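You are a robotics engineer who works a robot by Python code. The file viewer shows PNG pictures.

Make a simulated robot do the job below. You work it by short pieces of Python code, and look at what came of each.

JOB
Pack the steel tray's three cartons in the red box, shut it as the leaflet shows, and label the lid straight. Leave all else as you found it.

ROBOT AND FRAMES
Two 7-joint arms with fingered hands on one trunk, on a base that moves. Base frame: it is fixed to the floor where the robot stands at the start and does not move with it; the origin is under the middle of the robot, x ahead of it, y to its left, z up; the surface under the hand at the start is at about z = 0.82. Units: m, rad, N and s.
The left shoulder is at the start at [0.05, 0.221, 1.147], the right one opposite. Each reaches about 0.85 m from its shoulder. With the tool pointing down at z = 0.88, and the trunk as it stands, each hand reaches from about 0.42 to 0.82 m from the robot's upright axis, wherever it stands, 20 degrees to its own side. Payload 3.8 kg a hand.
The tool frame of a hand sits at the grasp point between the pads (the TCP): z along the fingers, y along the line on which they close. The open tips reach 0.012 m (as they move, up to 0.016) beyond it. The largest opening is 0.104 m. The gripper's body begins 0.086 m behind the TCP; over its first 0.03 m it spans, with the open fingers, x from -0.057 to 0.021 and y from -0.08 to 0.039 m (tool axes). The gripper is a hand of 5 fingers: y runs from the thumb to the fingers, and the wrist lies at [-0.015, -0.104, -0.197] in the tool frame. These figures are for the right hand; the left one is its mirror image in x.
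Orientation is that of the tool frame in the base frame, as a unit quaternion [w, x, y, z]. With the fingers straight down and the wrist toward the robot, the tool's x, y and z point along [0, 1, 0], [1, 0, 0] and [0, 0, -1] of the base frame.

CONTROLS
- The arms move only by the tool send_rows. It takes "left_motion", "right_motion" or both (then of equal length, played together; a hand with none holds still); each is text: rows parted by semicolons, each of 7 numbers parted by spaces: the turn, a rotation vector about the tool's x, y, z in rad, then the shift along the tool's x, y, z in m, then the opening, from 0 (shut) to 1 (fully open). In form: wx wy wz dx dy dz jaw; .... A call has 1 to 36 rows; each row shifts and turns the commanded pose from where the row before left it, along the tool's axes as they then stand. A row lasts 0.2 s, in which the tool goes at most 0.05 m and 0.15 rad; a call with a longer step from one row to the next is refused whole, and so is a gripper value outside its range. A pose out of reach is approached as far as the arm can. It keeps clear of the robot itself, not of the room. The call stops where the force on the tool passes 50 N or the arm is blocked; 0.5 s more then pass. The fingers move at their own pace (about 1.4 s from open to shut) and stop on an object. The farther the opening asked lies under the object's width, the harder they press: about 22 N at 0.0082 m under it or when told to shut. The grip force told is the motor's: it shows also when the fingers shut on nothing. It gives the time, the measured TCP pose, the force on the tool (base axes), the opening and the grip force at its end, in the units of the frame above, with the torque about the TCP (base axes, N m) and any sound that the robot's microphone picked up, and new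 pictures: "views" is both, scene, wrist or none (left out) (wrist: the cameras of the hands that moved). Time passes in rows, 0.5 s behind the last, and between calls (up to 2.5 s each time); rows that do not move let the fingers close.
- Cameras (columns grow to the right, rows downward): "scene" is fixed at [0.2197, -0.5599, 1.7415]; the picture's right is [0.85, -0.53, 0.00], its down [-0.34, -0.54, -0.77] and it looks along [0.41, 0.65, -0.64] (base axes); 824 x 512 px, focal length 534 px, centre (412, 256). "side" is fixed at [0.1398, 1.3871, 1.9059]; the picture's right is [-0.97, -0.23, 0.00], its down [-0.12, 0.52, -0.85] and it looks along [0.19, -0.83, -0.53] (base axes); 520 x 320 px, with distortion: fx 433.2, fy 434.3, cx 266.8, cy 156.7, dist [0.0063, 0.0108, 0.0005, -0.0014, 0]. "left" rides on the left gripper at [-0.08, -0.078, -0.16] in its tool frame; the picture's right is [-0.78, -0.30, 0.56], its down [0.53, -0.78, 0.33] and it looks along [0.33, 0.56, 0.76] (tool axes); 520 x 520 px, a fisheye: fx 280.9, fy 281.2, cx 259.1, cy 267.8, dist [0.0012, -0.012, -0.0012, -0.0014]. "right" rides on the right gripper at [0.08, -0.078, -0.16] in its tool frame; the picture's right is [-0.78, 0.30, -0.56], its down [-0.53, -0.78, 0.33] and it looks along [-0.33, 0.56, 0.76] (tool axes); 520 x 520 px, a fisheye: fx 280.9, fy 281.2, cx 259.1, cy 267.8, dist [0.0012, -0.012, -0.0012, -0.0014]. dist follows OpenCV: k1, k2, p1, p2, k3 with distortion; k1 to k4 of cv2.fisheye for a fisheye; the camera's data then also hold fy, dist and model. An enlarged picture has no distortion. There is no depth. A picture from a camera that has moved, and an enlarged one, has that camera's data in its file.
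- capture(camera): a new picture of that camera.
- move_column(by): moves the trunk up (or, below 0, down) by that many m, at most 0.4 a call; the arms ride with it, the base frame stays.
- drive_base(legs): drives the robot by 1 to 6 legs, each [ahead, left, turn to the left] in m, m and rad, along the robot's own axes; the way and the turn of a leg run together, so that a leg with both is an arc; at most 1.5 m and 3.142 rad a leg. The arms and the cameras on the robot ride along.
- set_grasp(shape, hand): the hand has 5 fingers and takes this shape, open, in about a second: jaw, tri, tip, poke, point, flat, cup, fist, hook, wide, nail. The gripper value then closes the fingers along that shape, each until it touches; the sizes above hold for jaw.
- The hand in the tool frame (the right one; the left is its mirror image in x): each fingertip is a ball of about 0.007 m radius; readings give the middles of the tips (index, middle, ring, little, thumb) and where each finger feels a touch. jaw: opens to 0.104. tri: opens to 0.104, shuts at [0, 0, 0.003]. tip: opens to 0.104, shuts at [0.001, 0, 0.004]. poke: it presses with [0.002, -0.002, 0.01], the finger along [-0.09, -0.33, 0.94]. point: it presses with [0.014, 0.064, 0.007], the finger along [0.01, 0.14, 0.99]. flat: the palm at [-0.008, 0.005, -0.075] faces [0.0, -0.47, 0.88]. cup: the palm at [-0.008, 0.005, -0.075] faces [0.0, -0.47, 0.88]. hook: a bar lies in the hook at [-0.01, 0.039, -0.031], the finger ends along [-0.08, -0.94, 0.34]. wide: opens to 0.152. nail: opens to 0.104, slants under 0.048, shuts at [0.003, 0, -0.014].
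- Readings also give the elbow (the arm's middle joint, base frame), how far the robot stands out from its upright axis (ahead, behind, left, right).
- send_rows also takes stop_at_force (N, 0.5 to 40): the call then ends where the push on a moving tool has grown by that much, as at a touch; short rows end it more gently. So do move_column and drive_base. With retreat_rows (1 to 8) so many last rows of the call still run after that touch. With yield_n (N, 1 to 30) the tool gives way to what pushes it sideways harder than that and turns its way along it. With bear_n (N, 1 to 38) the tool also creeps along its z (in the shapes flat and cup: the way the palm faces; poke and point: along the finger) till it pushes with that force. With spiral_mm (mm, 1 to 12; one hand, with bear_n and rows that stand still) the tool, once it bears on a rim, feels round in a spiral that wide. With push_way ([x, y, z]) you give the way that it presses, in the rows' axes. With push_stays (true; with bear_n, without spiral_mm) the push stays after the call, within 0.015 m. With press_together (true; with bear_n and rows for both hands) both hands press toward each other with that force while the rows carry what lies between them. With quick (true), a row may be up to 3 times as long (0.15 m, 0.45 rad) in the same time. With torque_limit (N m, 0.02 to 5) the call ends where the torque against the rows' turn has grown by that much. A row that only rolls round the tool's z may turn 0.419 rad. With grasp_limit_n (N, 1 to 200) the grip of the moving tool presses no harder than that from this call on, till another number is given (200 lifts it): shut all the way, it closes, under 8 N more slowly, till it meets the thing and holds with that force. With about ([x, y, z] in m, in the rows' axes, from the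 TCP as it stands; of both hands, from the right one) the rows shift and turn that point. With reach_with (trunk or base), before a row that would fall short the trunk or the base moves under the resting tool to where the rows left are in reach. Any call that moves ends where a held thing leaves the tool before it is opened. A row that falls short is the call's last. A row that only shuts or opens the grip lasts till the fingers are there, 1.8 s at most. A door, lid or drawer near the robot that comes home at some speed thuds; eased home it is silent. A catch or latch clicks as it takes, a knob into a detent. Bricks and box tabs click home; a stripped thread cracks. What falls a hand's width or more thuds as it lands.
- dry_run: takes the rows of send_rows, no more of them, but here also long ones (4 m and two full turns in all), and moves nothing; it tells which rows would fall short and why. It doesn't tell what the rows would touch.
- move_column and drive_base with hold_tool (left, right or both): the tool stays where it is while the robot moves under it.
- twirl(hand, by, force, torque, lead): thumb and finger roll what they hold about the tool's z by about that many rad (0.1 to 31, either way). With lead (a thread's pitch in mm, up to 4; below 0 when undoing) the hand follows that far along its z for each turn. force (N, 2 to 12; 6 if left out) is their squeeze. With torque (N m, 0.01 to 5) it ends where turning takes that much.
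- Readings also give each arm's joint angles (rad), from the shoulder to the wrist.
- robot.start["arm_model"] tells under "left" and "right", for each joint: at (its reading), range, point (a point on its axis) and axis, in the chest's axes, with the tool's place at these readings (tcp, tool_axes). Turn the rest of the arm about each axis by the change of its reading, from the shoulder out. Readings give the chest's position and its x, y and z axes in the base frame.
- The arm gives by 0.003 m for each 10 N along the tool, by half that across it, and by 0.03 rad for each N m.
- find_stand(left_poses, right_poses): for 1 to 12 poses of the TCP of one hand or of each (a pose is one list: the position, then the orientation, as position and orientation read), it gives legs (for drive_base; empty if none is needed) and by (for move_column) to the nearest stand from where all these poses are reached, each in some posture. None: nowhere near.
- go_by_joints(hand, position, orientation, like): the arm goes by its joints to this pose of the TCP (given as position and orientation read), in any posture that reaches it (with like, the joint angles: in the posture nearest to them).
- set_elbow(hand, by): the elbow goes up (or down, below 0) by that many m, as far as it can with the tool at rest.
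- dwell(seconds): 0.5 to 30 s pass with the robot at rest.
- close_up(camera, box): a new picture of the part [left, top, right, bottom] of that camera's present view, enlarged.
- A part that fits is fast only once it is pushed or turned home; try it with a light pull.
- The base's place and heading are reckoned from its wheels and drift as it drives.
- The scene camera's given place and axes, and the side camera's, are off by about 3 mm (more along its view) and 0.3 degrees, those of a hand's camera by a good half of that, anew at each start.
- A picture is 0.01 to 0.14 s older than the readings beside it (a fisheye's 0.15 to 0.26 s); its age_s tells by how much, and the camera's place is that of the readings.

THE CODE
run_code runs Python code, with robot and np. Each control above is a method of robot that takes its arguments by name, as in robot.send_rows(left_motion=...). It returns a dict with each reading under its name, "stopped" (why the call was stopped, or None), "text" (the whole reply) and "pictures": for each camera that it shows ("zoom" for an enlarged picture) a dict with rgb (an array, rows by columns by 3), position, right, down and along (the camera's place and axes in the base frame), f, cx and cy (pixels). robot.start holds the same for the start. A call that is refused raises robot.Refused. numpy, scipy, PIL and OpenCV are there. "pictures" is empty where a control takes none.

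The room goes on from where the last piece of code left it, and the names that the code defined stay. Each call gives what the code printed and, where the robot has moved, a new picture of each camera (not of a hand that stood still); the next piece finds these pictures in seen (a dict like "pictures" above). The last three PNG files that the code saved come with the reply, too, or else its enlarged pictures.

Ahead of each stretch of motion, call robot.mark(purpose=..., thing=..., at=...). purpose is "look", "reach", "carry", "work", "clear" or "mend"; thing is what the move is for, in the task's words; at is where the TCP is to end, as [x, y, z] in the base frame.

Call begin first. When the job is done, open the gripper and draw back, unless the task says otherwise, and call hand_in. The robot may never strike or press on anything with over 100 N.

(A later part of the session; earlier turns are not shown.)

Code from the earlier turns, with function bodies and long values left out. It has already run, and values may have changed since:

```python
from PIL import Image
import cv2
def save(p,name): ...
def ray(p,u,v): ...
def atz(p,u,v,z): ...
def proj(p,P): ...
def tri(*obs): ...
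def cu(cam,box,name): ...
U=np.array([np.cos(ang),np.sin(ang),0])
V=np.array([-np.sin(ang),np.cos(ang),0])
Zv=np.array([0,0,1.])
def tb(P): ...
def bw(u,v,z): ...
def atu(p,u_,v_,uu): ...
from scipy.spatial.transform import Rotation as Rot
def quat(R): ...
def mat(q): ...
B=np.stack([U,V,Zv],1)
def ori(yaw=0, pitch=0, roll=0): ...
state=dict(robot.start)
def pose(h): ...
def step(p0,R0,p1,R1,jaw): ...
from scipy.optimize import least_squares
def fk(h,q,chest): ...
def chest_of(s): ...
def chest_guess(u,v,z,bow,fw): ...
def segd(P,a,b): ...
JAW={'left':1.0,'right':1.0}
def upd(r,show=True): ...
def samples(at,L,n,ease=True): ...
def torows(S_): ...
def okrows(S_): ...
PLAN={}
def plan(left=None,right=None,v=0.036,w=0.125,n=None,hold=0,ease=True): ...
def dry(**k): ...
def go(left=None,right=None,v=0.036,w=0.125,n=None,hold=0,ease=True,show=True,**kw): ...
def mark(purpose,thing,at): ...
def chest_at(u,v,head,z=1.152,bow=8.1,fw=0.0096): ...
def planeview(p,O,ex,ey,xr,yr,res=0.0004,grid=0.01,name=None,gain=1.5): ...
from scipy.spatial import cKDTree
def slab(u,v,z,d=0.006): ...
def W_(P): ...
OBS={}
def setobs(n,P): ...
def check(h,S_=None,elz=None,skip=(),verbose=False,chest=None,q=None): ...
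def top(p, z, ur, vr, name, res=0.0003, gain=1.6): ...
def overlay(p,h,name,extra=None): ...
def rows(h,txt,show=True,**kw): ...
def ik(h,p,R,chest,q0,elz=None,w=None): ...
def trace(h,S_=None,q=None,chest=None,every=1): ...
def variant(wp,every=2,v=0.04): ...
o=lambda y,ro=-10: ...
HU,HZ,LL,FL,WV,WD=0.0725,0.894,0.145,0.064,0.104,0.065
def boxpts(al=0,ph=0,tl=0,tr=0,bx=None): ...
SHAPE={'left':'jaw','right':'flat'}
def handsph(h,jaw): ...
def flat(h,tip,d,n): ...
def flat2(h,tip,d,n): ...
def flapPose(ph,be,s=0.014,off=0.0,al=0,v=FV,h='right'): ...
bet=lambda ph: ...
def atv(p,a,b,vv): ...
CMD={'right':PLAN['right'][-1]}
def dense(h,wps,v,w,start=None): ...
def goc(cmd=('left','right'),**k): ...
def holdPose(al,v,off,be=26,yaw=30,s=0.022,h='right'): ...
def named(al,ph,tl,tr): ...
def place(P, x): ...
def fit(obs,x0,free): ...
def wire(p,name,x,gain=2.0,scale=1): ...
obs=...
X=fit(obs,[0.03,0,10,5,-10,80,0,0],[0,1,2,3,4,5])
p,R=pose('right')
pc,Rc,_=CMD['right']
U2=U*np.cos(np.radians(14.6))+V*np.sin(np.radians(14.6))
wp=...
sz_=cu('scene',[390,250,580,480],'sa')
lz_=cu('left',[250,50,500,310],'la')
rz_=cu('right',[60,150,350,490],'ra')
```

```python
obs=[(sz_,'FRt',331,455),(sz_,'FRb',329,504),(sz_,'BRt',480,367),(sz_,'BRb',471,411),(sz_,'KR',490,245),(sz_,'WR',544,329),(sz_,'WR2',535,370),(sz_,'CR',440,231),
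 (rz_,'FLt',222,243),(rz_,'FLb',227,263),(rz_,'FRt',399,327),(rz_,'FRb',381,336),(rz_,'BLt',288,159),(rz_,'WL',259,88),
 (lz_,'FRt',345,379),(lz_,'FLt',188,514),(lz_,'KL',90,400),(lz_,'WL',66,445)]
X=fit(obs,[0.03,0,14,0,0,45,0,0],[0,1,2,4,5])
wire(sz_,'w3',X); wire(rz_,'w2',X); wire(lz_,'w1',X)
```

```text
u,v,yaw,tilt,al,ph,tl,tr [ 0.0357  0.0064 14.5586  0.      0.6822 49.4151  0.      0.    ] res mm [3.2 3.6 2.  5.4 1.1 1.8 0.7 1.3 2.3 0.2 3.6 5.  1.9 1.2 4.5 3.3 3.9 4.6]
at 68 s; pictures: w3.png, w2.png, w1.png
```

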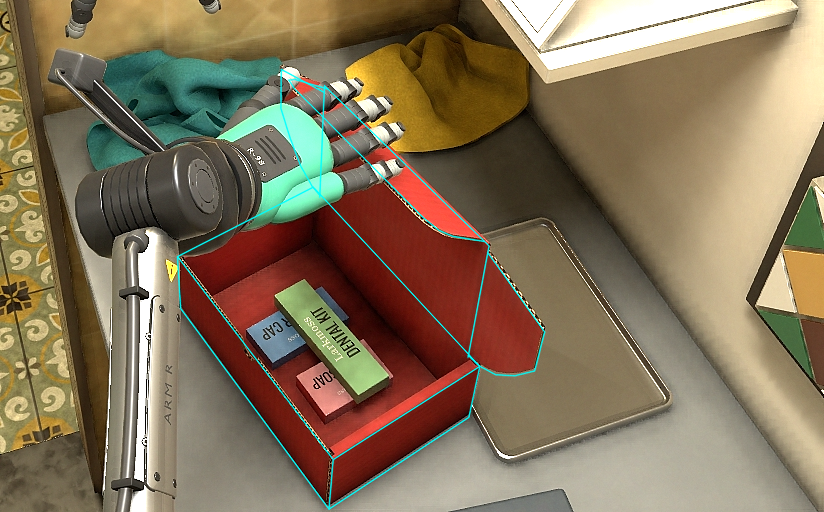

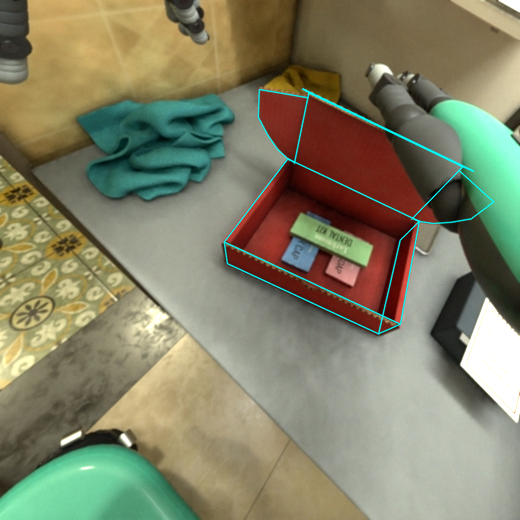

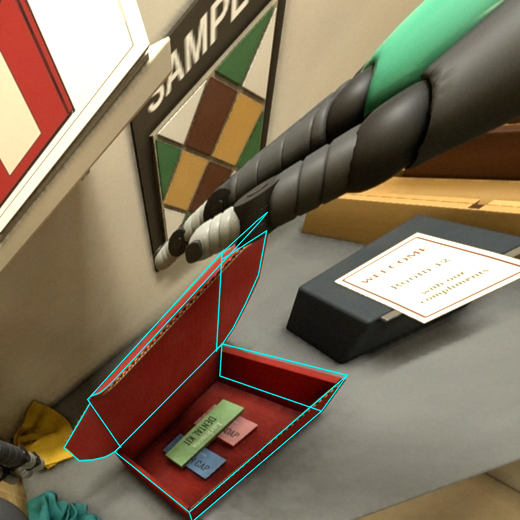

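```python
def lidframe(al,X):
    a_=np.radians(al); Rz=Rot.from_euler('z',X[2],degrees=True).as_matrix()
    e=Rz@np.array([-np.sin(a_),0,np.cos(a_)]); n=Rz@np.array([-np.cos(a_),0,-np.sin(a_)]); Y=Rz@np.array([0,1.,0]); H=Rz@np.array([HU,0,HZ])+[X[0],X[1],0]
    return H,e,n,Y
def wingPose(h,X,th,psi,al,lam,jaw,depth=0.038,along=0.098,back=0.0,pinch=True,alh=None):
    s_=1 if h=='left' else -1; H,e,n,Y=lidframe(al,X); t_,p_,l_=np.radians([th,psi,lam])
    _,e2,n2,_=lidframe(al if alh is None else alh,X)
    w=s_*Y*np.cos(t_)+n*np.sin(t_); m=n*np.cos(t_)-s_*Y*np.sin(t_)
    wh=s_*Y*np.cos(p_)+n2*np.sin(p_); mh=n2*np.cos(p_)-s_*Y*np.sin(p_)
    z=-(np.cos(l_)*e2+np.sin(l_)*wh); y=-mh; R=np.stack([np.cross(y,z),y,z],1)
    P=H+s_*WV*Y+depth*w+along*e
    if pinch: p=P-R@np.array([0,0,0.0035])
    else: p=P-0.0085*m-R@np.array([-s_*0.006,jaw*0.052+0.0075,0.004])
    return (W_(p-back*z),B@R,jaw)
def boxcloud(X):
    H,e,n,Y=lidframe(X[4],X); ph=np.radians(X[5]); f=e*np.cos(ph)+n*np.sin(ph); out={}
    out['lid']=np.array([H+a*e+b*Y for a in np.arange(0,LL,0.005) for b in np.arange(-WV,WV+0.001,0.005)])
    out['flap']=np.array([H+LL*e+a*f+b*Y for a in np.arange(0,FL+0.001,0.004) for b in np.arange(-0.099,0.1,0.004) if np.hypot(max(a-FL+0.018,0),max(abs(b)-0.081,0))<=0.0185])
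    for s_,th,nm in ((1,X[6],'wingL'),(-1,X[7],'wingR')):
        w=s_*Y*np.cos(np.radians(th))+n*np.sin(np.radians(th))
        out[nm]=np.array([H+s_*WV*Y+d*w+a*e for d in np.arange(0,WD+0.001,0.004) for a in np.arange(np.interp(d,[0,0.012,0.031,0.049,WD],[0.003,0.004,0.015,0.037,0.064]),0.137-d*0.35,0.004)])
    out['walls']=place(np.vstack([slab((-0.075,-0.072),(-0.1165,0.1165),(0.82,0.897)),slab((-0.075,0.073),(-0.1165,-0.106),(0.82,0.897)),slab((-0.075,0.073),(0.106,0.1165),(0.82,0.897)),slab((0.07,0.074),(-0.1165,0.1165),(0.82,0.895))]),X)
    return {k:cKDTree(W_(v)) for k,v in out.items()}
def clear(h,pose_,X):
    p,R,j=pose_; P,r_,nm=handsph(h,j); P=p+P@R.T; o={}
    for n,T in list(boxcloud(X).items())+[(k,OBS[k]) for k in ('room','shelf','stand','cloth')]:
        d=T.query(P)[0]-r_; k=np.argmin(d)
        if d[k]<0.025: o[n]=(round(float(d[k]),3),nm[k])
    return o
def between(pl,pr):
    A,ra,na=handsph('left',pl[2]);Bq,rb_,nb=handsph('right',pr[2]); A=pl[0]+A@pl[1].T; Bq=pr[0]+Bq@pr[1].T
    D=np.linalg.norm(A[:,None]-Bq[None],axis=2)-ra[:,None]-rb_[None]; i,j=np.unravel_index(np.argmin(D),D.shape); return round(float(D[i,j]),3),na[i],nb[j]
SHAPE['right']='jaw'
X0=np.array([0,0,0,0,0,49,0,0.])
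for lam in (35,45):
  print('lam',lam)
  for th,psi,al,jaw,pin in ((0,0,0,0.03,True),(55,55,0,0.03,True),(92,50,0,0.25,False),(92,50,25,0.25,False),(92,50,45,0.25,False)):
    Xs=np.array([0,0,0,0,al,49,th,th]); kw=dict(depth=0.038 if pin else 0.036,along=0.098 if pin else 0.103,pinch=pin)
    pl=wingPose('left',Xs,th,psi,al,lam,jaw,**kw); pr=wingPose('right',Xs,th,psi,al,lam,jaw,**kw)
    print(th,psi,al,clear('right',pr,Xs),{k:v for k,v in clear('left',pl,Xs).items() if k in('room','cloth','shelf')},between(pl,pr),'wrist',tb(pr[0]+pr[1]@[-0.015,-0.104,-0.197]).round(3))
```

```text
lam 35
0 0 0 {'lid': (0.025, 'finger'), 'wingR': (0.001, 'thumb')} {} (0.254, 'finger', 'finger') wrist [-0.031 -0.269  1.148]
55 55 0 {'lid': (0.025, 'finger'), 'wingR': (0.001, 'thumb')} {} (0.099, 'cam', 'cam') wrist [-0.123 -0.114  1.148]
92 50 0 {'wingR': (-0.0, 'finger')} {} (0.058, 'cam', 'cam') wrist [-0.145 -0.101  1.15 ]
92 50 25 {'wingR': (-0.0, 'finger')} {} (0.058, 'cam', 'cam') wrist [-0.233 -0.101  1.034]
92 50 45 {'wingR': (-0.0, 'finger'), 'walls': (0.013, 'finger')} {} (0.058, 'cam', 'cam') wrist [-0.262 -0.101  0.921]
lam 45
0 0 0 {'wingR': (0.001, 'finger')} {} (0.256, 'finger', 'finger') wrist [-0.031 -0.294  1.123]
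55 55 0 {'wingR': (0.001, 'finger')} {} (0.136, 'cam', 'cam') wrist [-0.143 -0.128  1.123]
92 50 0 {'wingR': (-0.0, 'finger')} {} (0.099, 'cam', 'cam') wrist [-0.164 -0.117  1.124]
92 50 25 {'wingR': (-0.0, 'finger')} {} (0.099, 'cam', 'cam') wrist [-0.239 -0.117  1.003]
92 50 45 {'wingR': (-0.0, 'finger'), 'walls': (0.009, 'thumb')} {} (0.099, 'cam', 'cam') wrist [-0.258 -0.117  0.89 ]
at 68 s; pictures: none, as the robot has not moved
```

```python
LAM=38
def seq(h):
    o=[wingPose(h,X,0,0,0,LAM,0.45,back=0.085),wingPose(h,X,0,0,0,LAM,0.45),wingPose(h,X0,0,0,0,LAM,0.03)]
    o+=[wingPose(h,X0,t_,t_,0,LAM,0.03) for t_ in (20,40,55)]
    o+=[wingPose(h,X0,t_,52,0,LAM,0.25,pinch=False,depth=0.036,along=0.103) for t_ in (70,92)]
    o+=[wingPose(h,X0,92,52,a_,LAM,0.25,pinch=False,depth=0.036,along=0.103,alh=a_*0.8) for a_ in (15,30,45)]
    return o
for h in ('right','left'):
    q=state[h+'_joint angles']; c=chest_of(state); prev=pose(h)
    for i,(p,R,j) in enumerate(seq(h)):
        for k in np.linspace(0,1,8)[1:]:
            q,e,er,pts=ik(h,prev[0]*(1-k)+p*k,prev[1]@Rot.from_rotvec(k*Rot.from_matrix(prev[1].T@R).as_rotvec()).as_matrix(),c,q)
        prev=(p,R); print(h,i,tb(p).round(3),np.round(q,2),'el',tb(pts[3]).round(2),'wr',tb(pts[5]).round(2),round(e,3),round(er,2))
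Xs=np.array([0,0,0,0,45,49,92,92]); print(clear('right',seq('right')[-1],Xs)); print(clear('left',seq('left')[0],X),clear('left',seq('left')[1],X),clear('right',seq('right')[0],X))
```

```text
right 0 [ 0.155 -0.166  1.062] [ 1.65  0.43 -1.1   0.7   1.79 -1.14  0.12] el [-0.23 -0.36  1.14] wr [ 0.09 -0.32  1.21] 0.0 0.0
right 1 [ 0.142 -0.115  0.995] [ 1.51  0.45 -1.15  0.9   1.74 -0.97  0.23] el [-0.24 -0.37  1.1 ] wr [ 0.07 -0.27  1.14] 0.0 0.0
right 2 [ 0.073 -0.144  0.995] [ 1.47  0.85 -1.26  1.59  1.4  -0.81  0.93] el [-0.3  -0.46  1.1 ] wr [-0.03 -0.28  1.14] 0.0 0.0
right 3 [ 0.059 -0.142  0.995] [ 1.47  0.89 -1.29  1.83  0.91 -0.96  1.63] el [-0.31 -0.47  1.1 ] wr [-0.08 -0.23  1.14] 0.0 0.0
right 4 [ 0.047 -0.135  0.995] [ 1.47  0.79 -1.31  1.94  0.63 -1.32  2.09] el [-0.29 -0.45  1.1 ] wr [-0.12 -0.17  1.14] 0.0 0.0
right 5 [ 0.04  -0.127  0.995] [ 1.48  0.65 -1.34  1.92  0.54 -1.62  2.33] el [-0.26 -0.41  1.1 ] wr [-0.13 -0.12  1.14] 0.0 0.0
right 6 [ 0.023 -0.113  0.996] [ 1.48  0.65 -1.34  1.97  0.55 -1.62  2.33] el [-0.27 -0.42  1.1 ] wr [-0.15 -0.11  1.14] 0.0 0.0
right 7 [ 0.018 -0.1    0.996] [ 1.49  0.61 -1.35  1.97  0.54 -1.65  2.35] el [-0.26 -0.41  1.1 ] wr [-0.15 -0.1   1.14] 0.0 0.0
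right 8 [-0.007 -0.1    0.98 ] [ 1.42  0.67 -1.47  2.14  0.23 -1.65  2.52] el [-0.27 -0.42  1.08] wr [-0.2  -0.1   1.09] 0.0 0.0
right 9 [-0.027 -0.1    0.957] [ 1.34  0.69 -1.63  2.19 -0.13 -1.68  2.68] el [-0.28 -0.42  1.06] wr [-0.24 -0.1   1.02] 0.0 0.0
right 10 [-0.04 -0.1   0.93] [ 1.26  0.65 -1.79  2.13 -0.48 -1.72  2.84] el [-0.29 -0.42  1.03] wr [-0.26 -0.1   0.95] 0.0 0.0
left 0 [0.056 0.215 1.062] [ 0.88  0.49  0.02  1.7   0.82 -1.57  0.68] el [-0.31  0.32  0.98] wr [-0.08  0.32  1.21] 0.0 0.0
left 1 [0.07  0.164 0.995] [ 0.76  0.41 -0.06  1.72  0.71 -1.42  0.71] el [-0.33  0.29  0.94] wr [-0.06  0.27  1.14] 0.0 0.0
left 2 [0.072 0.144 0.995] [ 0.85  0.4  -0.08  1.55  0.9  -1.45  0.46] el [-0.31  0.29  0.96] wr [-0.03  0.28  1.14] 0.0 0.0
left 3 [0.059 0.142 0.995] [ 0.71  0.38 -0.11  1.83  0.58 -1.44  0.87] el [-0.33  0.29  0.93] wr [-0.08  0.23  1.14] 0.0 0.0
left 4 [0.047 0.135 0.995] [ 0.66  0.31 -0.21  1.99  0.2  -1.56  1.24] el [-0.34  0.27  0.92] wr [-0.12  0.17  1.14] 0.0 0.0
left 5 [0.04  0.127 0.995] [ 0.68  0.24 -0.32  2.01 -0.09 -1.7   1.47] el [-0.34  0.24  0.92] wr [-0.13  0.12  1.14] 0.0 0.0
left 6 [0.023 0.113 0.996] [ 0.66  0.24 -0.33  2.08 -0.07 -1.72  1.45] el [-0.34  0.24  0.91] wr [-0.15  0.11  1.14] 0.0 0.0
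left 7 [0.018 0.1   0.996] [ 0.66  0.23 -0.37  2.09 -0.09 -1.74  1.47] el [-0.34  0.24  0.91] wr [-0.15  0.1   1.14] 0.0 0.0
left 8 [-0.007  0.1    0.98 ] [ 0.42  0.32 -0.41  2.26 -0.25 -1.49  1.6 ] el [-0.4   0.26  0.88] wr [-0.2   0.1   1.09] 0.0 0.0
left 9 [-0.027  0.1    0.957] [ 0.18  0.4  -0.45  2.32 -0.51 -1.19  1.81] el [-0.47  0.28  0.87] wr [-0.24  0.1   1.02] 0.0 0.0
left 10 [-0.04  0.1   0.93] [-0.01  0.42 -0.47  2.24 -0.91 -0.91  2.16] el [-0.52  0.29  0.87] wr [-0.26  0.1   0.95] 0.0 0.0
{'wingR': (-0.0, 'finger'), 'walls': (0.012, 'finger')}
{'room': (0.014, 'wrist')} {'wingL': (0.022, 'thumb')} {}
at 68 s; pictures: none, as the robot has not moved
```

```python
p,R=pose('right'); T=boxcloud(X)
print([round(float(T['flap'].query(p+R@(np.array(a)*(1-k)+np.array(b)*k))[0]),3) for a,b in zip(state['right_fingertips'],robot.start['right_fingertips']) for k in (0,0.5,1)])
print(clear('right',(p,R,1.0),X))
def pathclear(h,X,S_=None):
    best={}
    T=list(boxcloud(X).items())+[(k,OBS[k]) for k in ('room','shelf','stand','cloth')]
    for i,(p,R,j) in enumerate(S_ or PLAN[h]):
        P,r_,nm=handsph(h,j); P=p+P@R.T
        for n,t_ in T:
            d=t_.query(P)[0]-r_; k=np.argmin(d)
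            if d[k]<0.025 and (n not in best or d[k]<best[n][0]): best[n]=(round(float(d[k]),3),nm[k],i)
    print(h,best)
def slerp(Ra,Rb_,k): return Ra@Rot.from_rotvec(k*Rot.from_matrix(Ra.T@Rb_).as_rotvec()).as_matrix()
gl=wingPose('left',X,0,0,0,LAM,0.45); gr=wingPose('right',X,0,0,0,LAM,0.45)
wl=[(bw(0.02,0.195,1.085),slerp(pose('left')[1],gl[1],0.55),0.7),wingPose('left',X,0,0,0,LAM,0.5,back=0.06),wingPose('left',X,0,0,0,LAM,0.45,back=0.015)]
wr=[(bw(0.03,-0.12,1.105),slerp(R,gr[1],0.5),0.75),wingPose('right',X,0,0,0,LAM,0.5,back=0.08),wingPose('right',X,0,0,0,LAM,0.45,back=0.015)]
JAW['right']=1.0
m=plan(left=wl,right=wr,v=0.034); print(len(PLAN['left'])); pathclear('left',X); pathclear('right',X); print(min(between(a,b) for a,b in zip(PLAN['left'],PLAN['right'])))
check('left',skip=('lid','walls')); check('right',skip=('lid','walls'))
print(robot.dry_run(**m)['text'][:60])
```

```text
[0.051, 0.037, 0.035, 0.042, 0.026, 0.03, 0.037, 0.024, 0.029, 0.037, 0.035, 0.036, 0.086, 0.101, 0.145]
{'flap': (0.019, 'finger')}
12
left {'wingL': (0.021, 'thumb', 10)}
right {'flap': (0.019, 'finger', 0), 'wingR': (0.021, 'thumb', 10)}
(0.097, 'cam', 'cam')
left {'room': (np.float64(0.031), 'wrist', 8)} ikerr 0.0 elbow end [-0.326  0.303  0.95 ] min z 0.95 q [ 0.77  0.44 -0.06  1.72  0.74 -1.44  0.72]
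right {} ikerr 0.0 elbow end [-0.238 -0.367  1.11 ] min z 1.11 q [ 1.54  0.46 -1.14  0.88  1.76 -1.    0.21]
every row is in reach
left fingertips at the last pose, as n
at 68 s; pictures: scene, side
```

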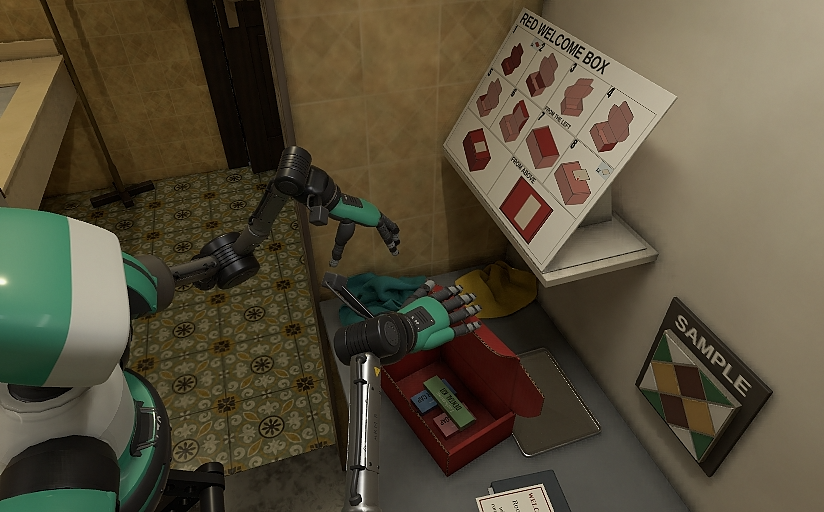

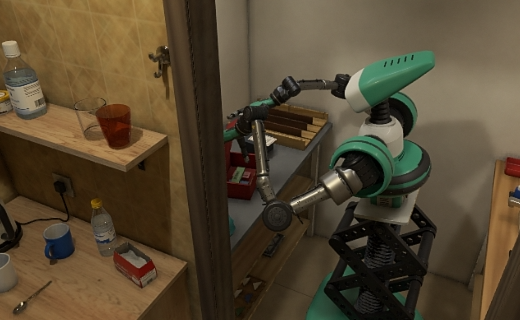

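```python
mark('reach','side wings of the red box',gr[0])
r=upd(robot.set_grasp(shape='jaw',hand='right'),show=False); JAW['right']=1.0
r=go(left=wl,right=wr,v=0.034)
CMD={h:PLAN[h][-1] for h in PLAN}
lz_=cu('left',[160,170,400,410],'la'); rz_=cu('right',[120,170,360,410],'ra')
wire(lz_,'w1',X,gain=2.2); wire(rz_,'w2',X,gain=2.2)
```

```text
t 71.2 stopped: None
  left box [0.067  0.1727 1.007 ] F [0.1, 0.0, -1.1] gap 0.0471 grip 0.0 elbow [-0.332  0.336  0.968] q [0.789, 0.574, -0.171, 1.723, 0.845, -1.353, 0.799]
  right box [ 0.1446 -0.1228  1.0074] F [0.2, 0.9, 0.1] gap 0.0461 grip 0.1 elbow [-0.239 -0.363  1.112] q [1.534, 0.449, -1.145, 0.873, 1.754, -0.998, 0.211]
at 71 s; pictures: scene, right, left, side, ra.png, w1.png, w2.png
```

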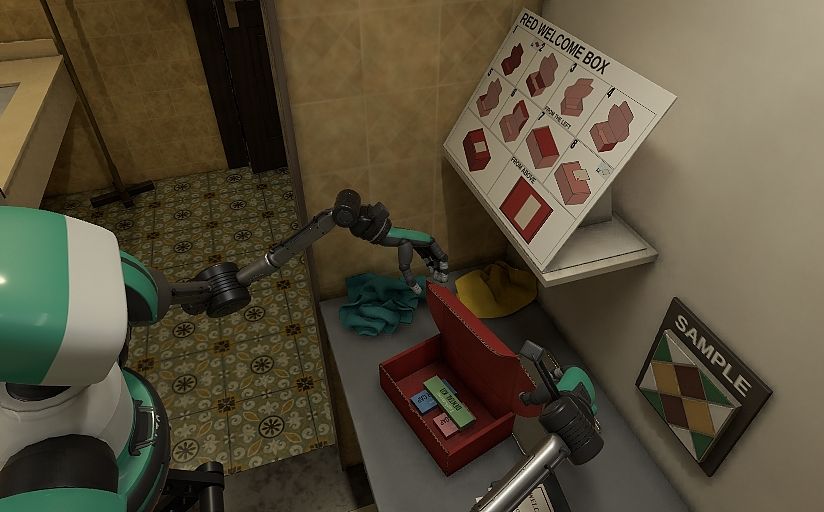

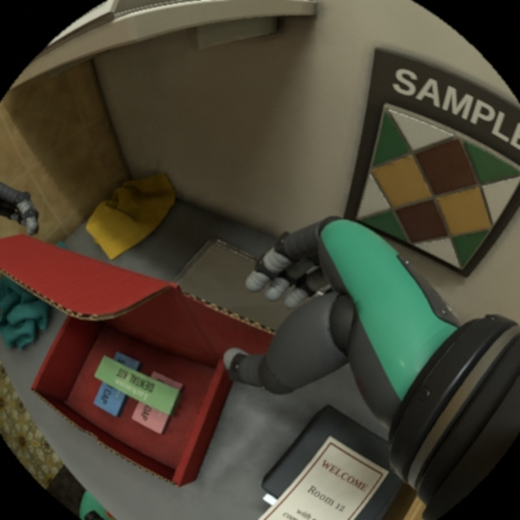

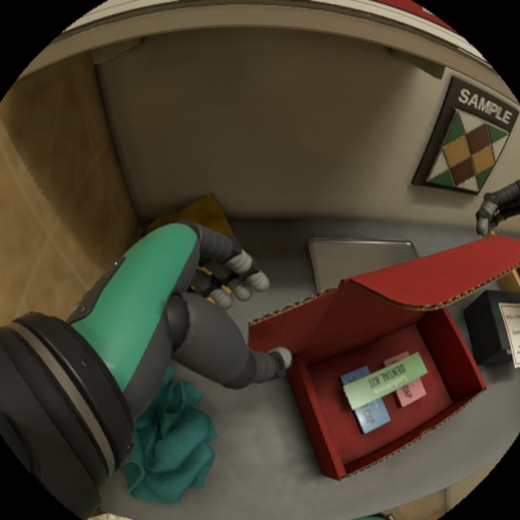

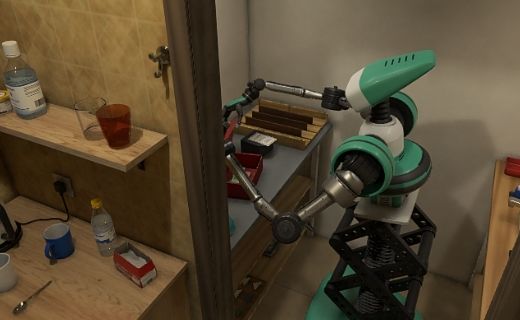

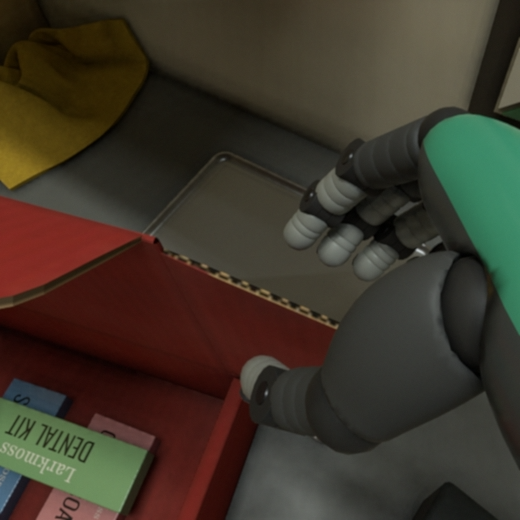

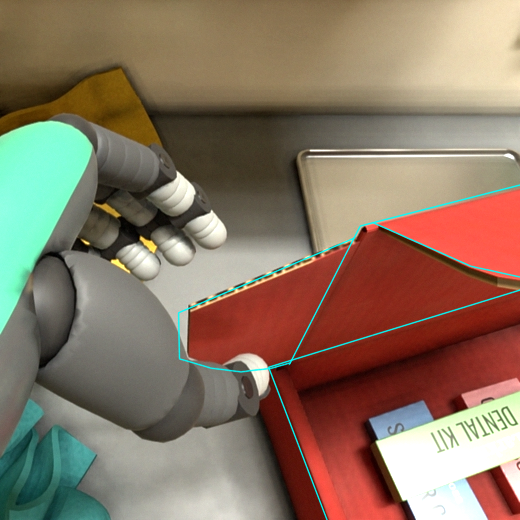

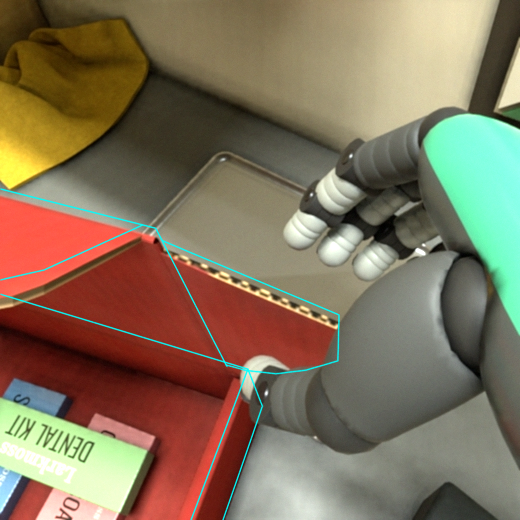

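```python
l0,r0=seen['left'],seen['right']
obs=[(lz_,'KL',366,227),(lz_,'WL',188,308),(lz_,'WL2',189,358),(rz_,'KR',157,240),(l0,'FLt',339,481),(l0,'FRt',486,388),(r0,'FRt',178,486),(r0,'FLt',32,389)]
X=fit(obs,X,[0,1,2,4])
gl=wingPose('left',X,0,0,X[4],LAM,0.45); gr=wingPose('right',X,0,0,X[4],LAM,0.45)
print(tb(gl[0]),tb(gr[0]))
r=goc(left=[(gl[0],gl[1],0.25)],right=[(gr[0],gr[1],0.25)],n=3,ease=False,show=False)
r=upd(robot.send_rows(left_motion='0 0 0 0 0 0 0',right_motion='0 0 0 0 0 0 0',grasp_limit_n=16,views='none'))
for h in CMD: CMD[h]=(CMD[h][0],CMD[h][1],0.0); JAW[h]=0.0
print(r['left_fingertips'],r['right_fingertips'])
```

```text
u,v,yaw,tilt,al,ph,tl,tr [ 0.0356  0.0047 13.7474  0.      1.6367 49.4151  0.      0.    ] res mm [0.8 1.3 2.5 0.2 1.6 4.1 0.9 2.4]
[0.069  0.1612 0.9947] [ 0.1375 -0.1188  0.9947]
t 74.2 stopped: None
  left box [0.0697 0.1607 0.9939] F [1.4, 1.7, -0.1] gap 0.0 grip 16.3 elbow [-0.335  0.33   0.959] q [0.759, 0.559, -0.185, 1.733, 0.822, -1.306, 0.787]
  right box [ 0.1386 -0.1186  0.9944] F [-0.1, -1.4, -0.1] gap 0.0011 grip 16.3 elbow [-0.246 -0.38   1.1  ] q [1.485, 0.503, -1.148, 0.99, 1.724, -0.925, 0.264]
  left_touch [[-0.0093, -0.0004, 0.0051], [0.0112, -0.0017, 0.0025], [0.0273, -0.0018, 0.001], None, [-0.0013, -0.0037, 0.0032]]
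  right_touch [[0.0065, 0.0015, 0.0045], [-0.0104, 0.0003, 0.0026], [-0.0268, -0.001, -0.0004], None, [0.0001, -0.0017, 0.0022]]
[[-0.009, 0.0041, 0.0052], [0.0114, 0.0046, 0.0029], [0.0273, 0.0023, 0.0006], [0.0415, 0.0016, -0.0122], [-0.0014, -0.0087, 0.0032]] [[0.006, 0.006, 0.0041], [-0.0112, 0.0065, 0.0029], [-0.0278, 0.004, -0.0001], [-0.0417, 0.0041, -0.0118], [0.0011, -0.0068, 0.0021]]
at 74 s; pictures: scene, right, left, side
```

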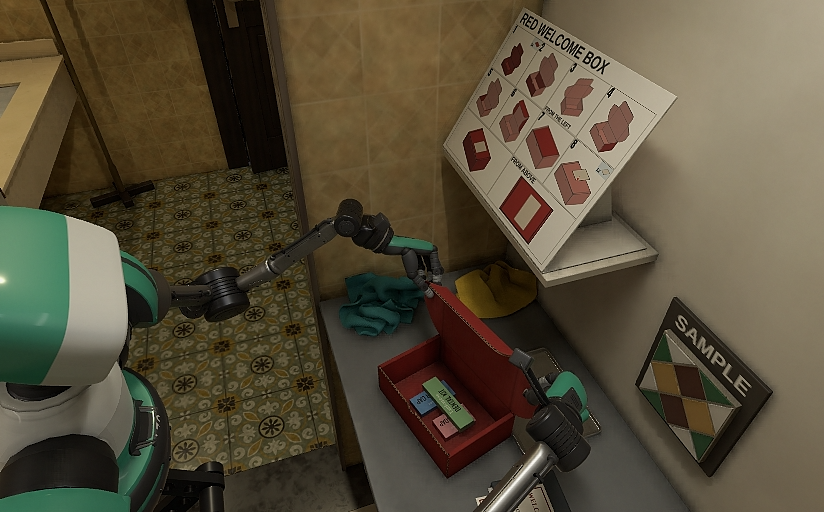

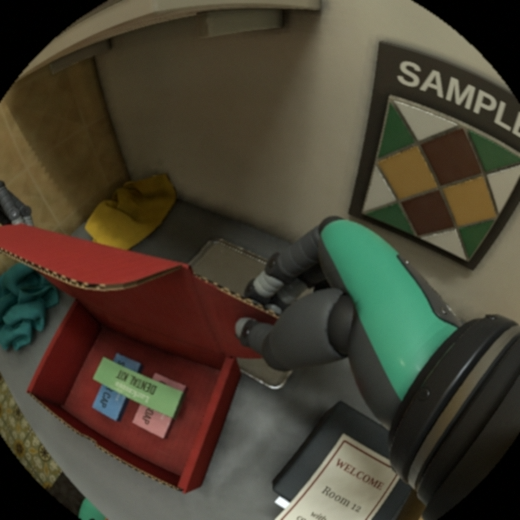

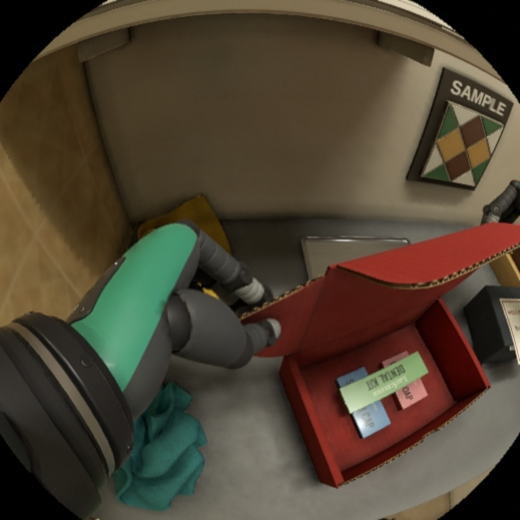

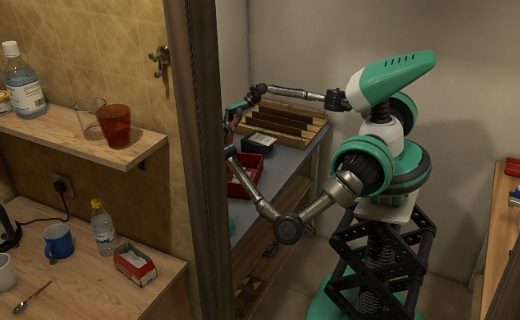

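```python
def play(fs,n,hold=0,ease=True,show=True,**kw):
    sp=np.ones(n)
    if ease and n>=4: sp[0]=0.5; sp[-1]=0.5
    ks=np.cumsum(sp)/sp.sum(); m={}
    for h,f in fs.items():
        S_=[CMD[h]]+[f(k) for k in ks]; S_+= [S_[-1]]*hold
        assert okrows(S_),h
        m[h+'_motion']='; '.join(torows(S_)); PLAN[h]=S_
    kw.setdefault('views','none'); r=robot.send_rows(**m,**kw)
    for h in fs: CMD[h]=PLAN[h][-1]; JAW[h]=CMD[h][2]
    upd(r,show)
    for h in fs: print(h,'err',(B.T@(np.array(r[h+'_position'])-CMD[h][0])).round(4),'F box',(B.T@np.array(r[h+'_force'])).round(1))
    return r
Xa=X.copy(); X0=np.array([0.002,0,0,0,Xa[4],49,0,0.])
mark('mend','red box',wingPose('right',X0,0,0,X0[4],LAM,0)[0])
r=play({h:(lambda k,h=h: wingPose(h,Xa+(X0-Xa)*k,0,0,Xa[4],LAM,0.0)) for h in ('left','right')},6)
sz_=cu('scene',[360,250,580,490],'sa'); wire(sz_,'w3',X0)
```

```text
t 76.0 stopped: None
  left box [0.0722 0.1439 0.9954] F [-1.1, -1.9, 0.8] gap 0.0 grip 16.0 elbow [-0.319  0.321  0.976] q [0.848, 0.531, -0.206, 1.574, 1.026, -1.321, 0.511]
  right box [ 0.0717 -0.1425  0.9958] F [0.5, 2.5, 0.7] gap 0.0015 grip 16.3 elbow [-0.305 -0.465  1.109] q [1.459, 0.866, -1.267, 1.611, 1.372, -0.771, 0.939]
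  left_touch [[-0.0028, -0.0008, 0.0042], [0.0086, 0.0002, 0.0031], [0.0274, -0.0032, 0.0008], None, [0.0003, -0.0022, 0.0036]]
  right_touch [[0.0067, 0.0009, 0.0042], [-0.0102, -0.0006, 0.0028], [-0.0272, 0.0, 0.0006], None, [0.001, -0.0016, 0.002]]
left err [ 0.0006 -0.0003  0.0007] F box [-0.6 -2.1  0.8]
right err [0.0001 0.0017 0.0011] F box [-0.1  2.5  0.7]
at 76 s; pictures: scene, right, left, side, sa.png, w3.png
```

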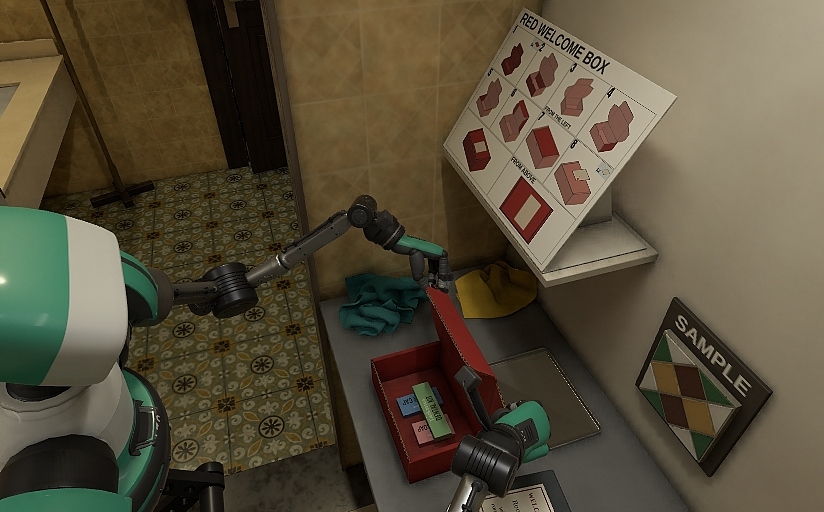

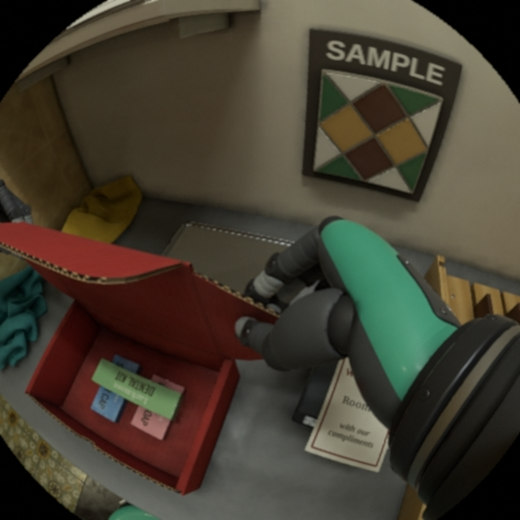

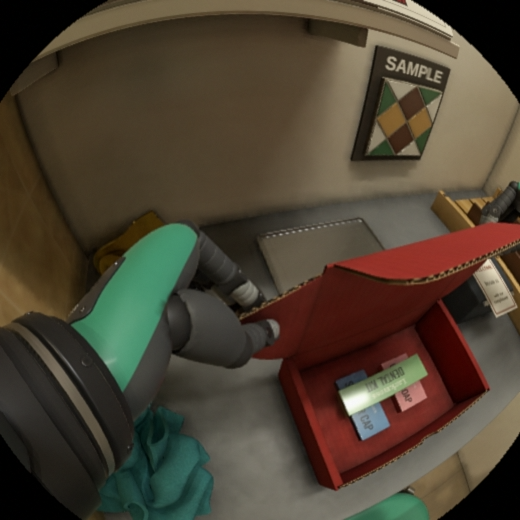

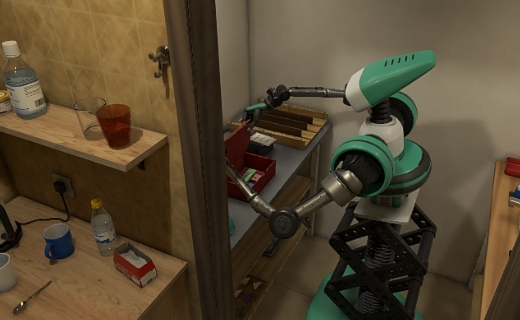

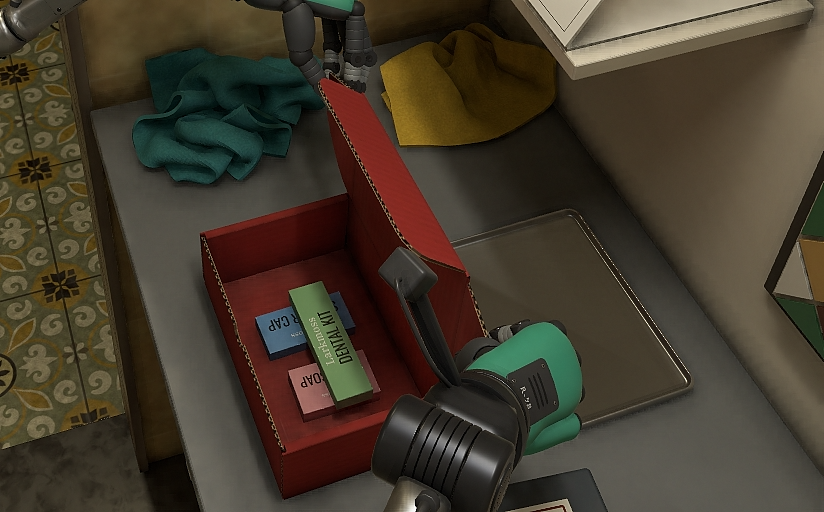

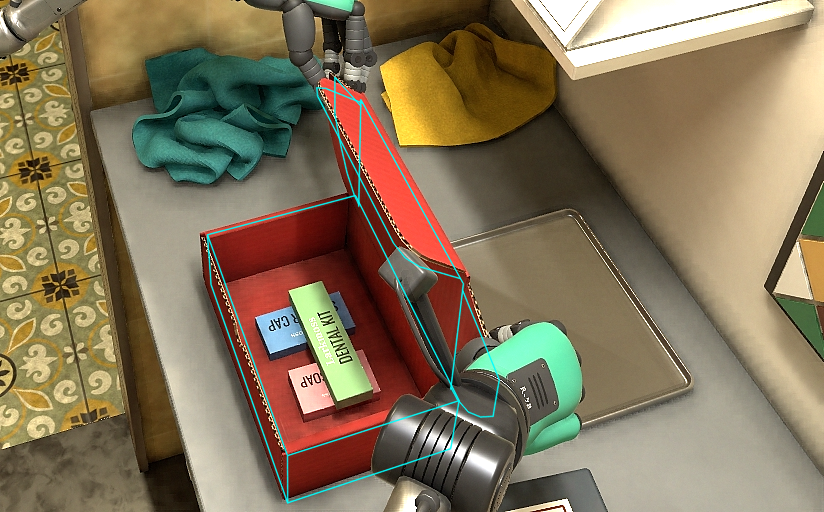

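```python
mark('work','side wings of the red box',wingPose('right',X0,55,55,X0[4],LAM,0)[0])
r=play({h:(lambda k,h=h: wingPose(h,X0,57*k,57*k,X0[4],LAM,0.0)) for h in ('left','right')},10)
print(r['left_fingertips'],r['right_fingertips'])
Xs=X0.copy(); Xs[6:]=57; Xs[4]=-1; Xs[0]=-0.002
wire(robot.capture(camera='left')['pictures']['left'],'w1',Xs,scale=2); wire(robot.capture(camera='right')['pictures']['right'],'w2',Xs,scale=2)
sz_=cu('scene',[340,250,540,490],'sa'); wire(sz_,'w3',Xs)
```

```text
t 78.5 stopped: None
  left box [0.0372 0.1261 0.9976] F [0.1, 2.4, 3.7] gap 0.0 grip 16.2 elbow [-0.333  0.273  0.931] q [0.716, 0.372, -0.428, 2.032, -0.028, -1.7, 1.637]
  right box [ 0.0376 -0.1262  0.9969] F [-0.8, -2.3, 0.7] gap 0.0007 grip 16.0 elbow [-0.264 -0.412  1.092] q [1.461, 0.63, -1.339, 1.927, 0.48, -1.653, 2.368]
  left_touch [[-0.0006, 0.0003, 0.0041], [0.0093, 0.001, 0.0045], [0.0274, -0.0006, 0.0008], None, [0.0017, -0.003, 0.0036]]
  right_touch [[0.006, 0.0008, 0.0025], [-0.0111, 0.0008, 0.003], [-0.0283, -0.0005, -0.0002], None, [-0.0003, -0.0019, 0.0029]]
left err [-0.0008  0.0003  0.0038] F box [-0.5  2.4  3.7]
right err [-0.0003 -0.0004  0.0031] F box [-0.3 -2.4  0.7]
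[[-0.0026, 0.0041, 0.0035], [0.0108, 0.0048, 0.0048], [0.0279, 0.0032, 0.0002], [0.0415, 0.0016, -0.0122], [0.0016, -0.009, 0.0034]] [[0.006, 0.006, 0.0041], [-0.0113, 0.0064, 0.0025], [-0.0279, 0.0051, 0.0006], [-0.0417, 0.0041, -0.0118], [-0.0007, -0.0075, 0.002]]
at 78 s; pictures: scene, right, left, side, w2.png, sa.png, w3.png
```

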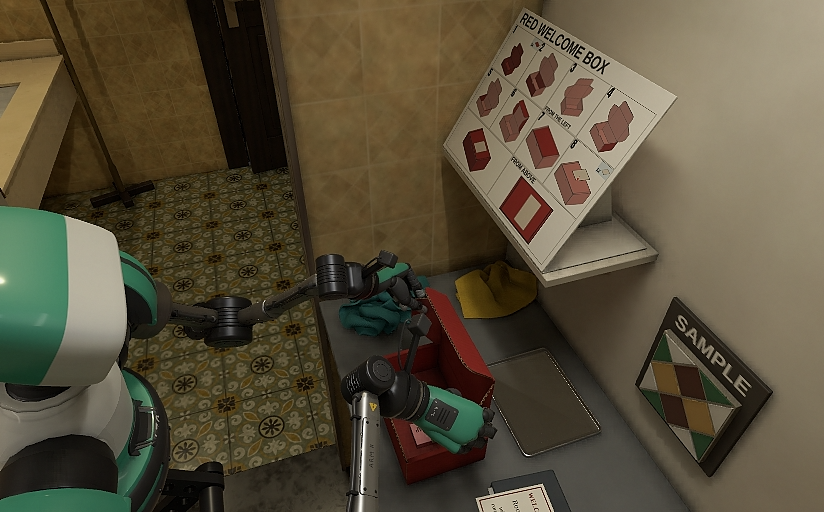

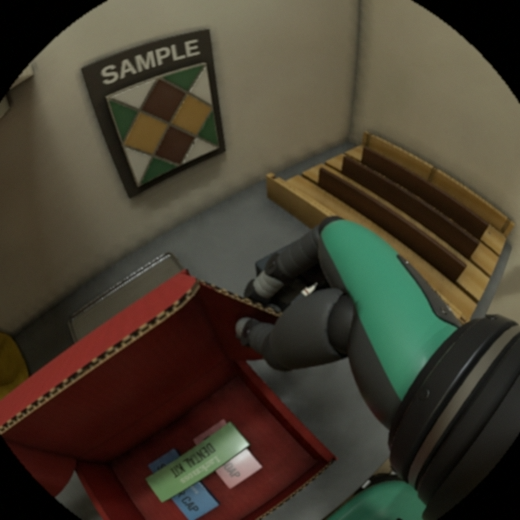

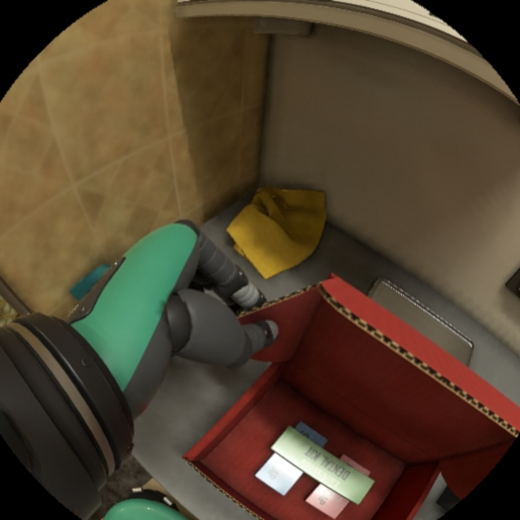

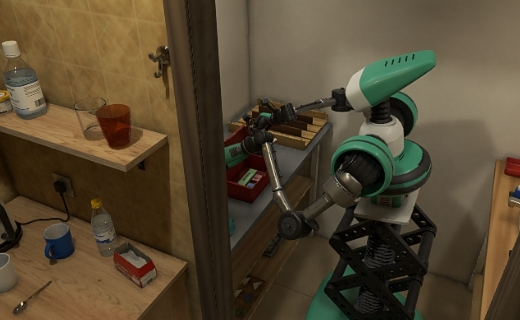

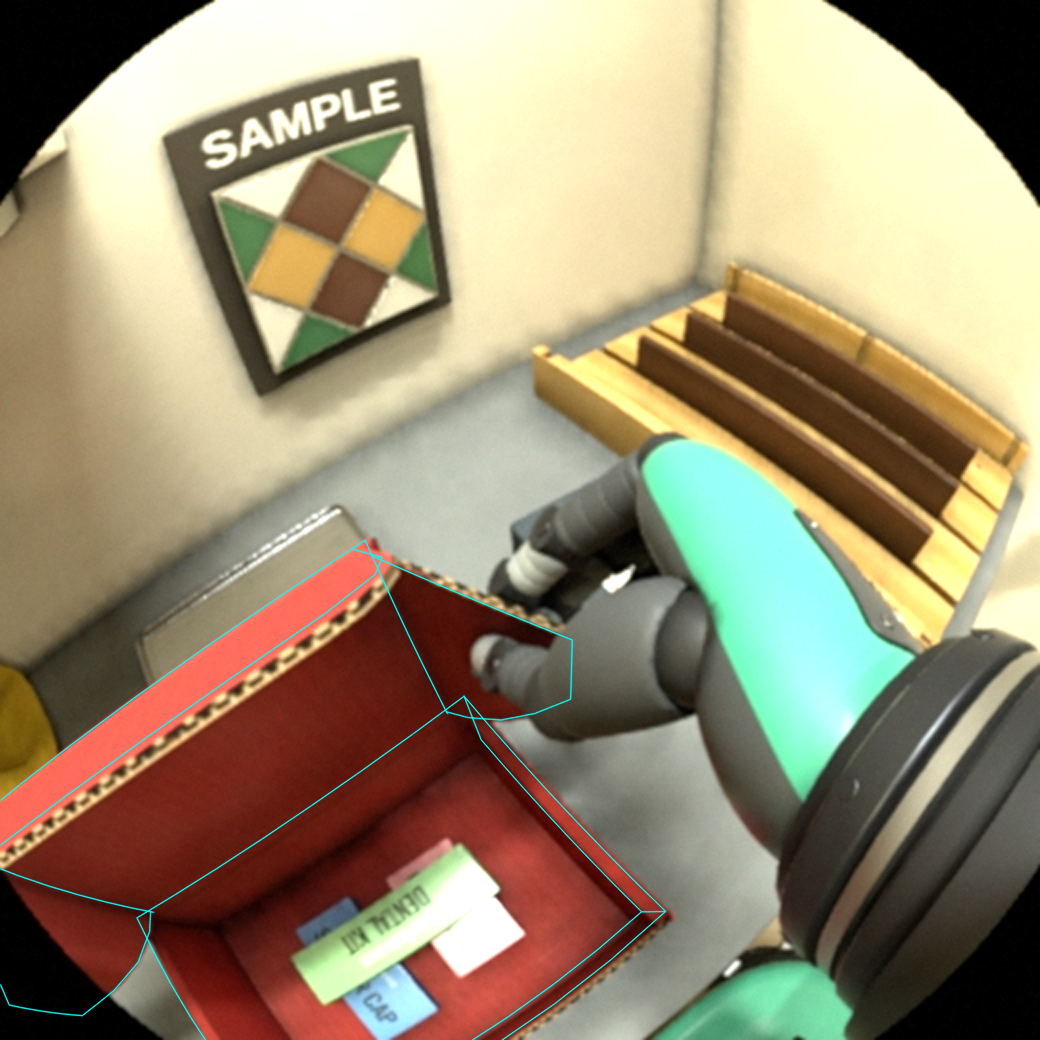

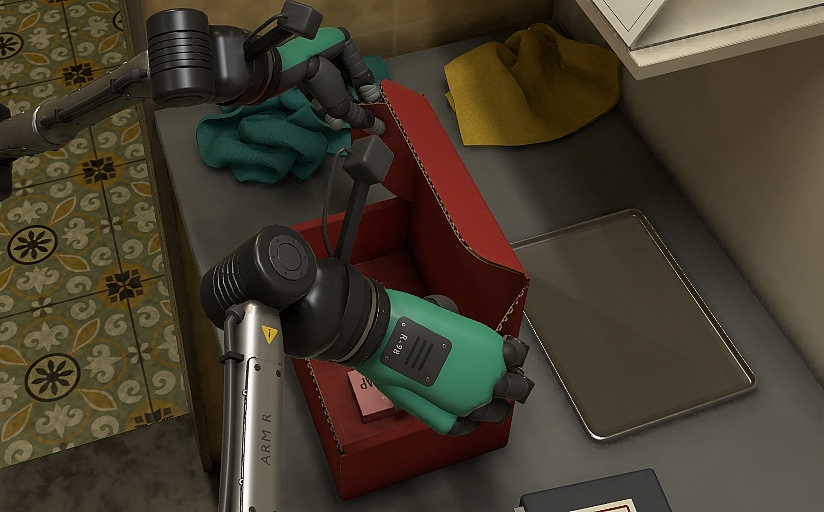

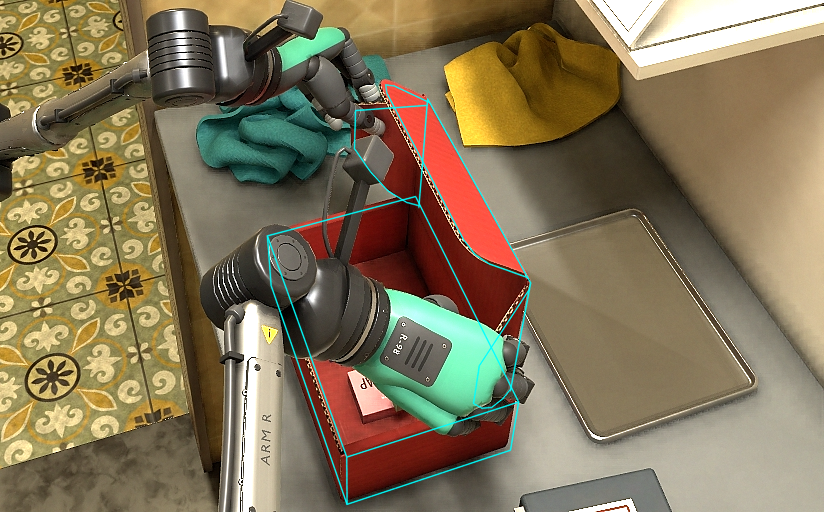

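```python
l0,r0=seen['left'],seen['right']
obs=[(sz_,'FRt',343,456),(sz_,'KR',527,277),(sz_,'KL',425,95),(r0,'FRt',335,458),(r0,'KR',188,271),(l0,'FLt',184,458),(l0,'KL',331,274)]
Xs=fit(obs,Xs,[0,1,2,4])
Xw=np.array([-0.005,0,0,0,-2,49,92,92.])
def pushP(h,th,al,psi=53,alh=None,jaw=0.25): return wingPose(h,Xw,th,psi,al,LAM,jaw,pinch=False,depth=0.039,along=0.104,alh=alh)
def mix(a,b,k): return (a[0]*(1-k)+b[0]*k,slerp(a[1],b[1],k),a[2]*(1-k)+b[2]*k)
st={h:CMD[h] for h in CMD}
def f1(h,k):
    if k<0.4:
        p=mix(st[h],pushP(h,66,-2,56,alh=1),k/0.4); return (p[0],p[1],min(0.25,0.1+k))
    kk=(k-0.4)/0.6; return pushP(h,66+32*kk,-2,56-3*kk,alh=1)
print(between(f1('left',1),f1('right',1)),[tb(f1('right',k)[0]).round(3) for k in (0,0.2,0.4,0.7,1)])
r=play({h:(lambda k,h=h: f1(h,k)) for h in ('left','right')},8,hold=2)
wire(robot.capture(camera='left')['pictures']['left'],'w1',Xw,scale=2); wire(robot.capture(camera='right')['pictures']['right'],'w2',Xw,scale=2)
sz_=cu('scene',[340,250,540,490],'sa'); wire(sz_,'w3',Xw)
```

```text
u,v,yaw,tilt,al,ph,tl,tr [-0.0053  0.0008  0.1842  0.     -1.4957 49.     57.     57.    ] res mm [1.  3.6 3.  1.  3.7 1.7 0.8]
(0.051, 'cam', 'cam') [array([ 0.038, -0.126,  0.994]), array([ 0.03 , -0.12 ,  0.996]), array([ 0.022, -0.115,  0.998]), array([ 0.016, -0.105,  0.998]), array([ 0.013, -0.095,  0.998])]
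t 80.9 stopped: None
  left box [0.0139 0.0958 1.0004] F [0.6, 2.1, -0.9] gap 0.0266 grip 0.1 elbow [-0.333  0.272  0.929] q [0.714, 0.358, -0.473, 2.107, -0.009, -1.754, 1.627]
  right box [ 0.0142 -0.0953  1.0013] F [-0.1, -1.9, -0.6] gap 0.0245 grip 0.0 elbow [-0.259 -0.402  1.092] q [1.473, 0.599, -1.339, 1.988, 0.511, -1.681, 2.368]
  left_touch [None, None, None, [0.0435, 0.0185, -0.0129], None]
  right_touch [None, None, [-0.0297, 0.0143, -0.0014], [-0.0433, 0.0182, -0.0131], None]
left err [0.0006 0.0009 0.0019] F box [ 0.1  2.2 -0.9]
right err [ 0.0009 -0.0003  0.0028] F box [ 0.3 -1.9 -0.6]
at 81 s; pictures: scene, right, left, side, w2.png, sa.png, w3.png
```

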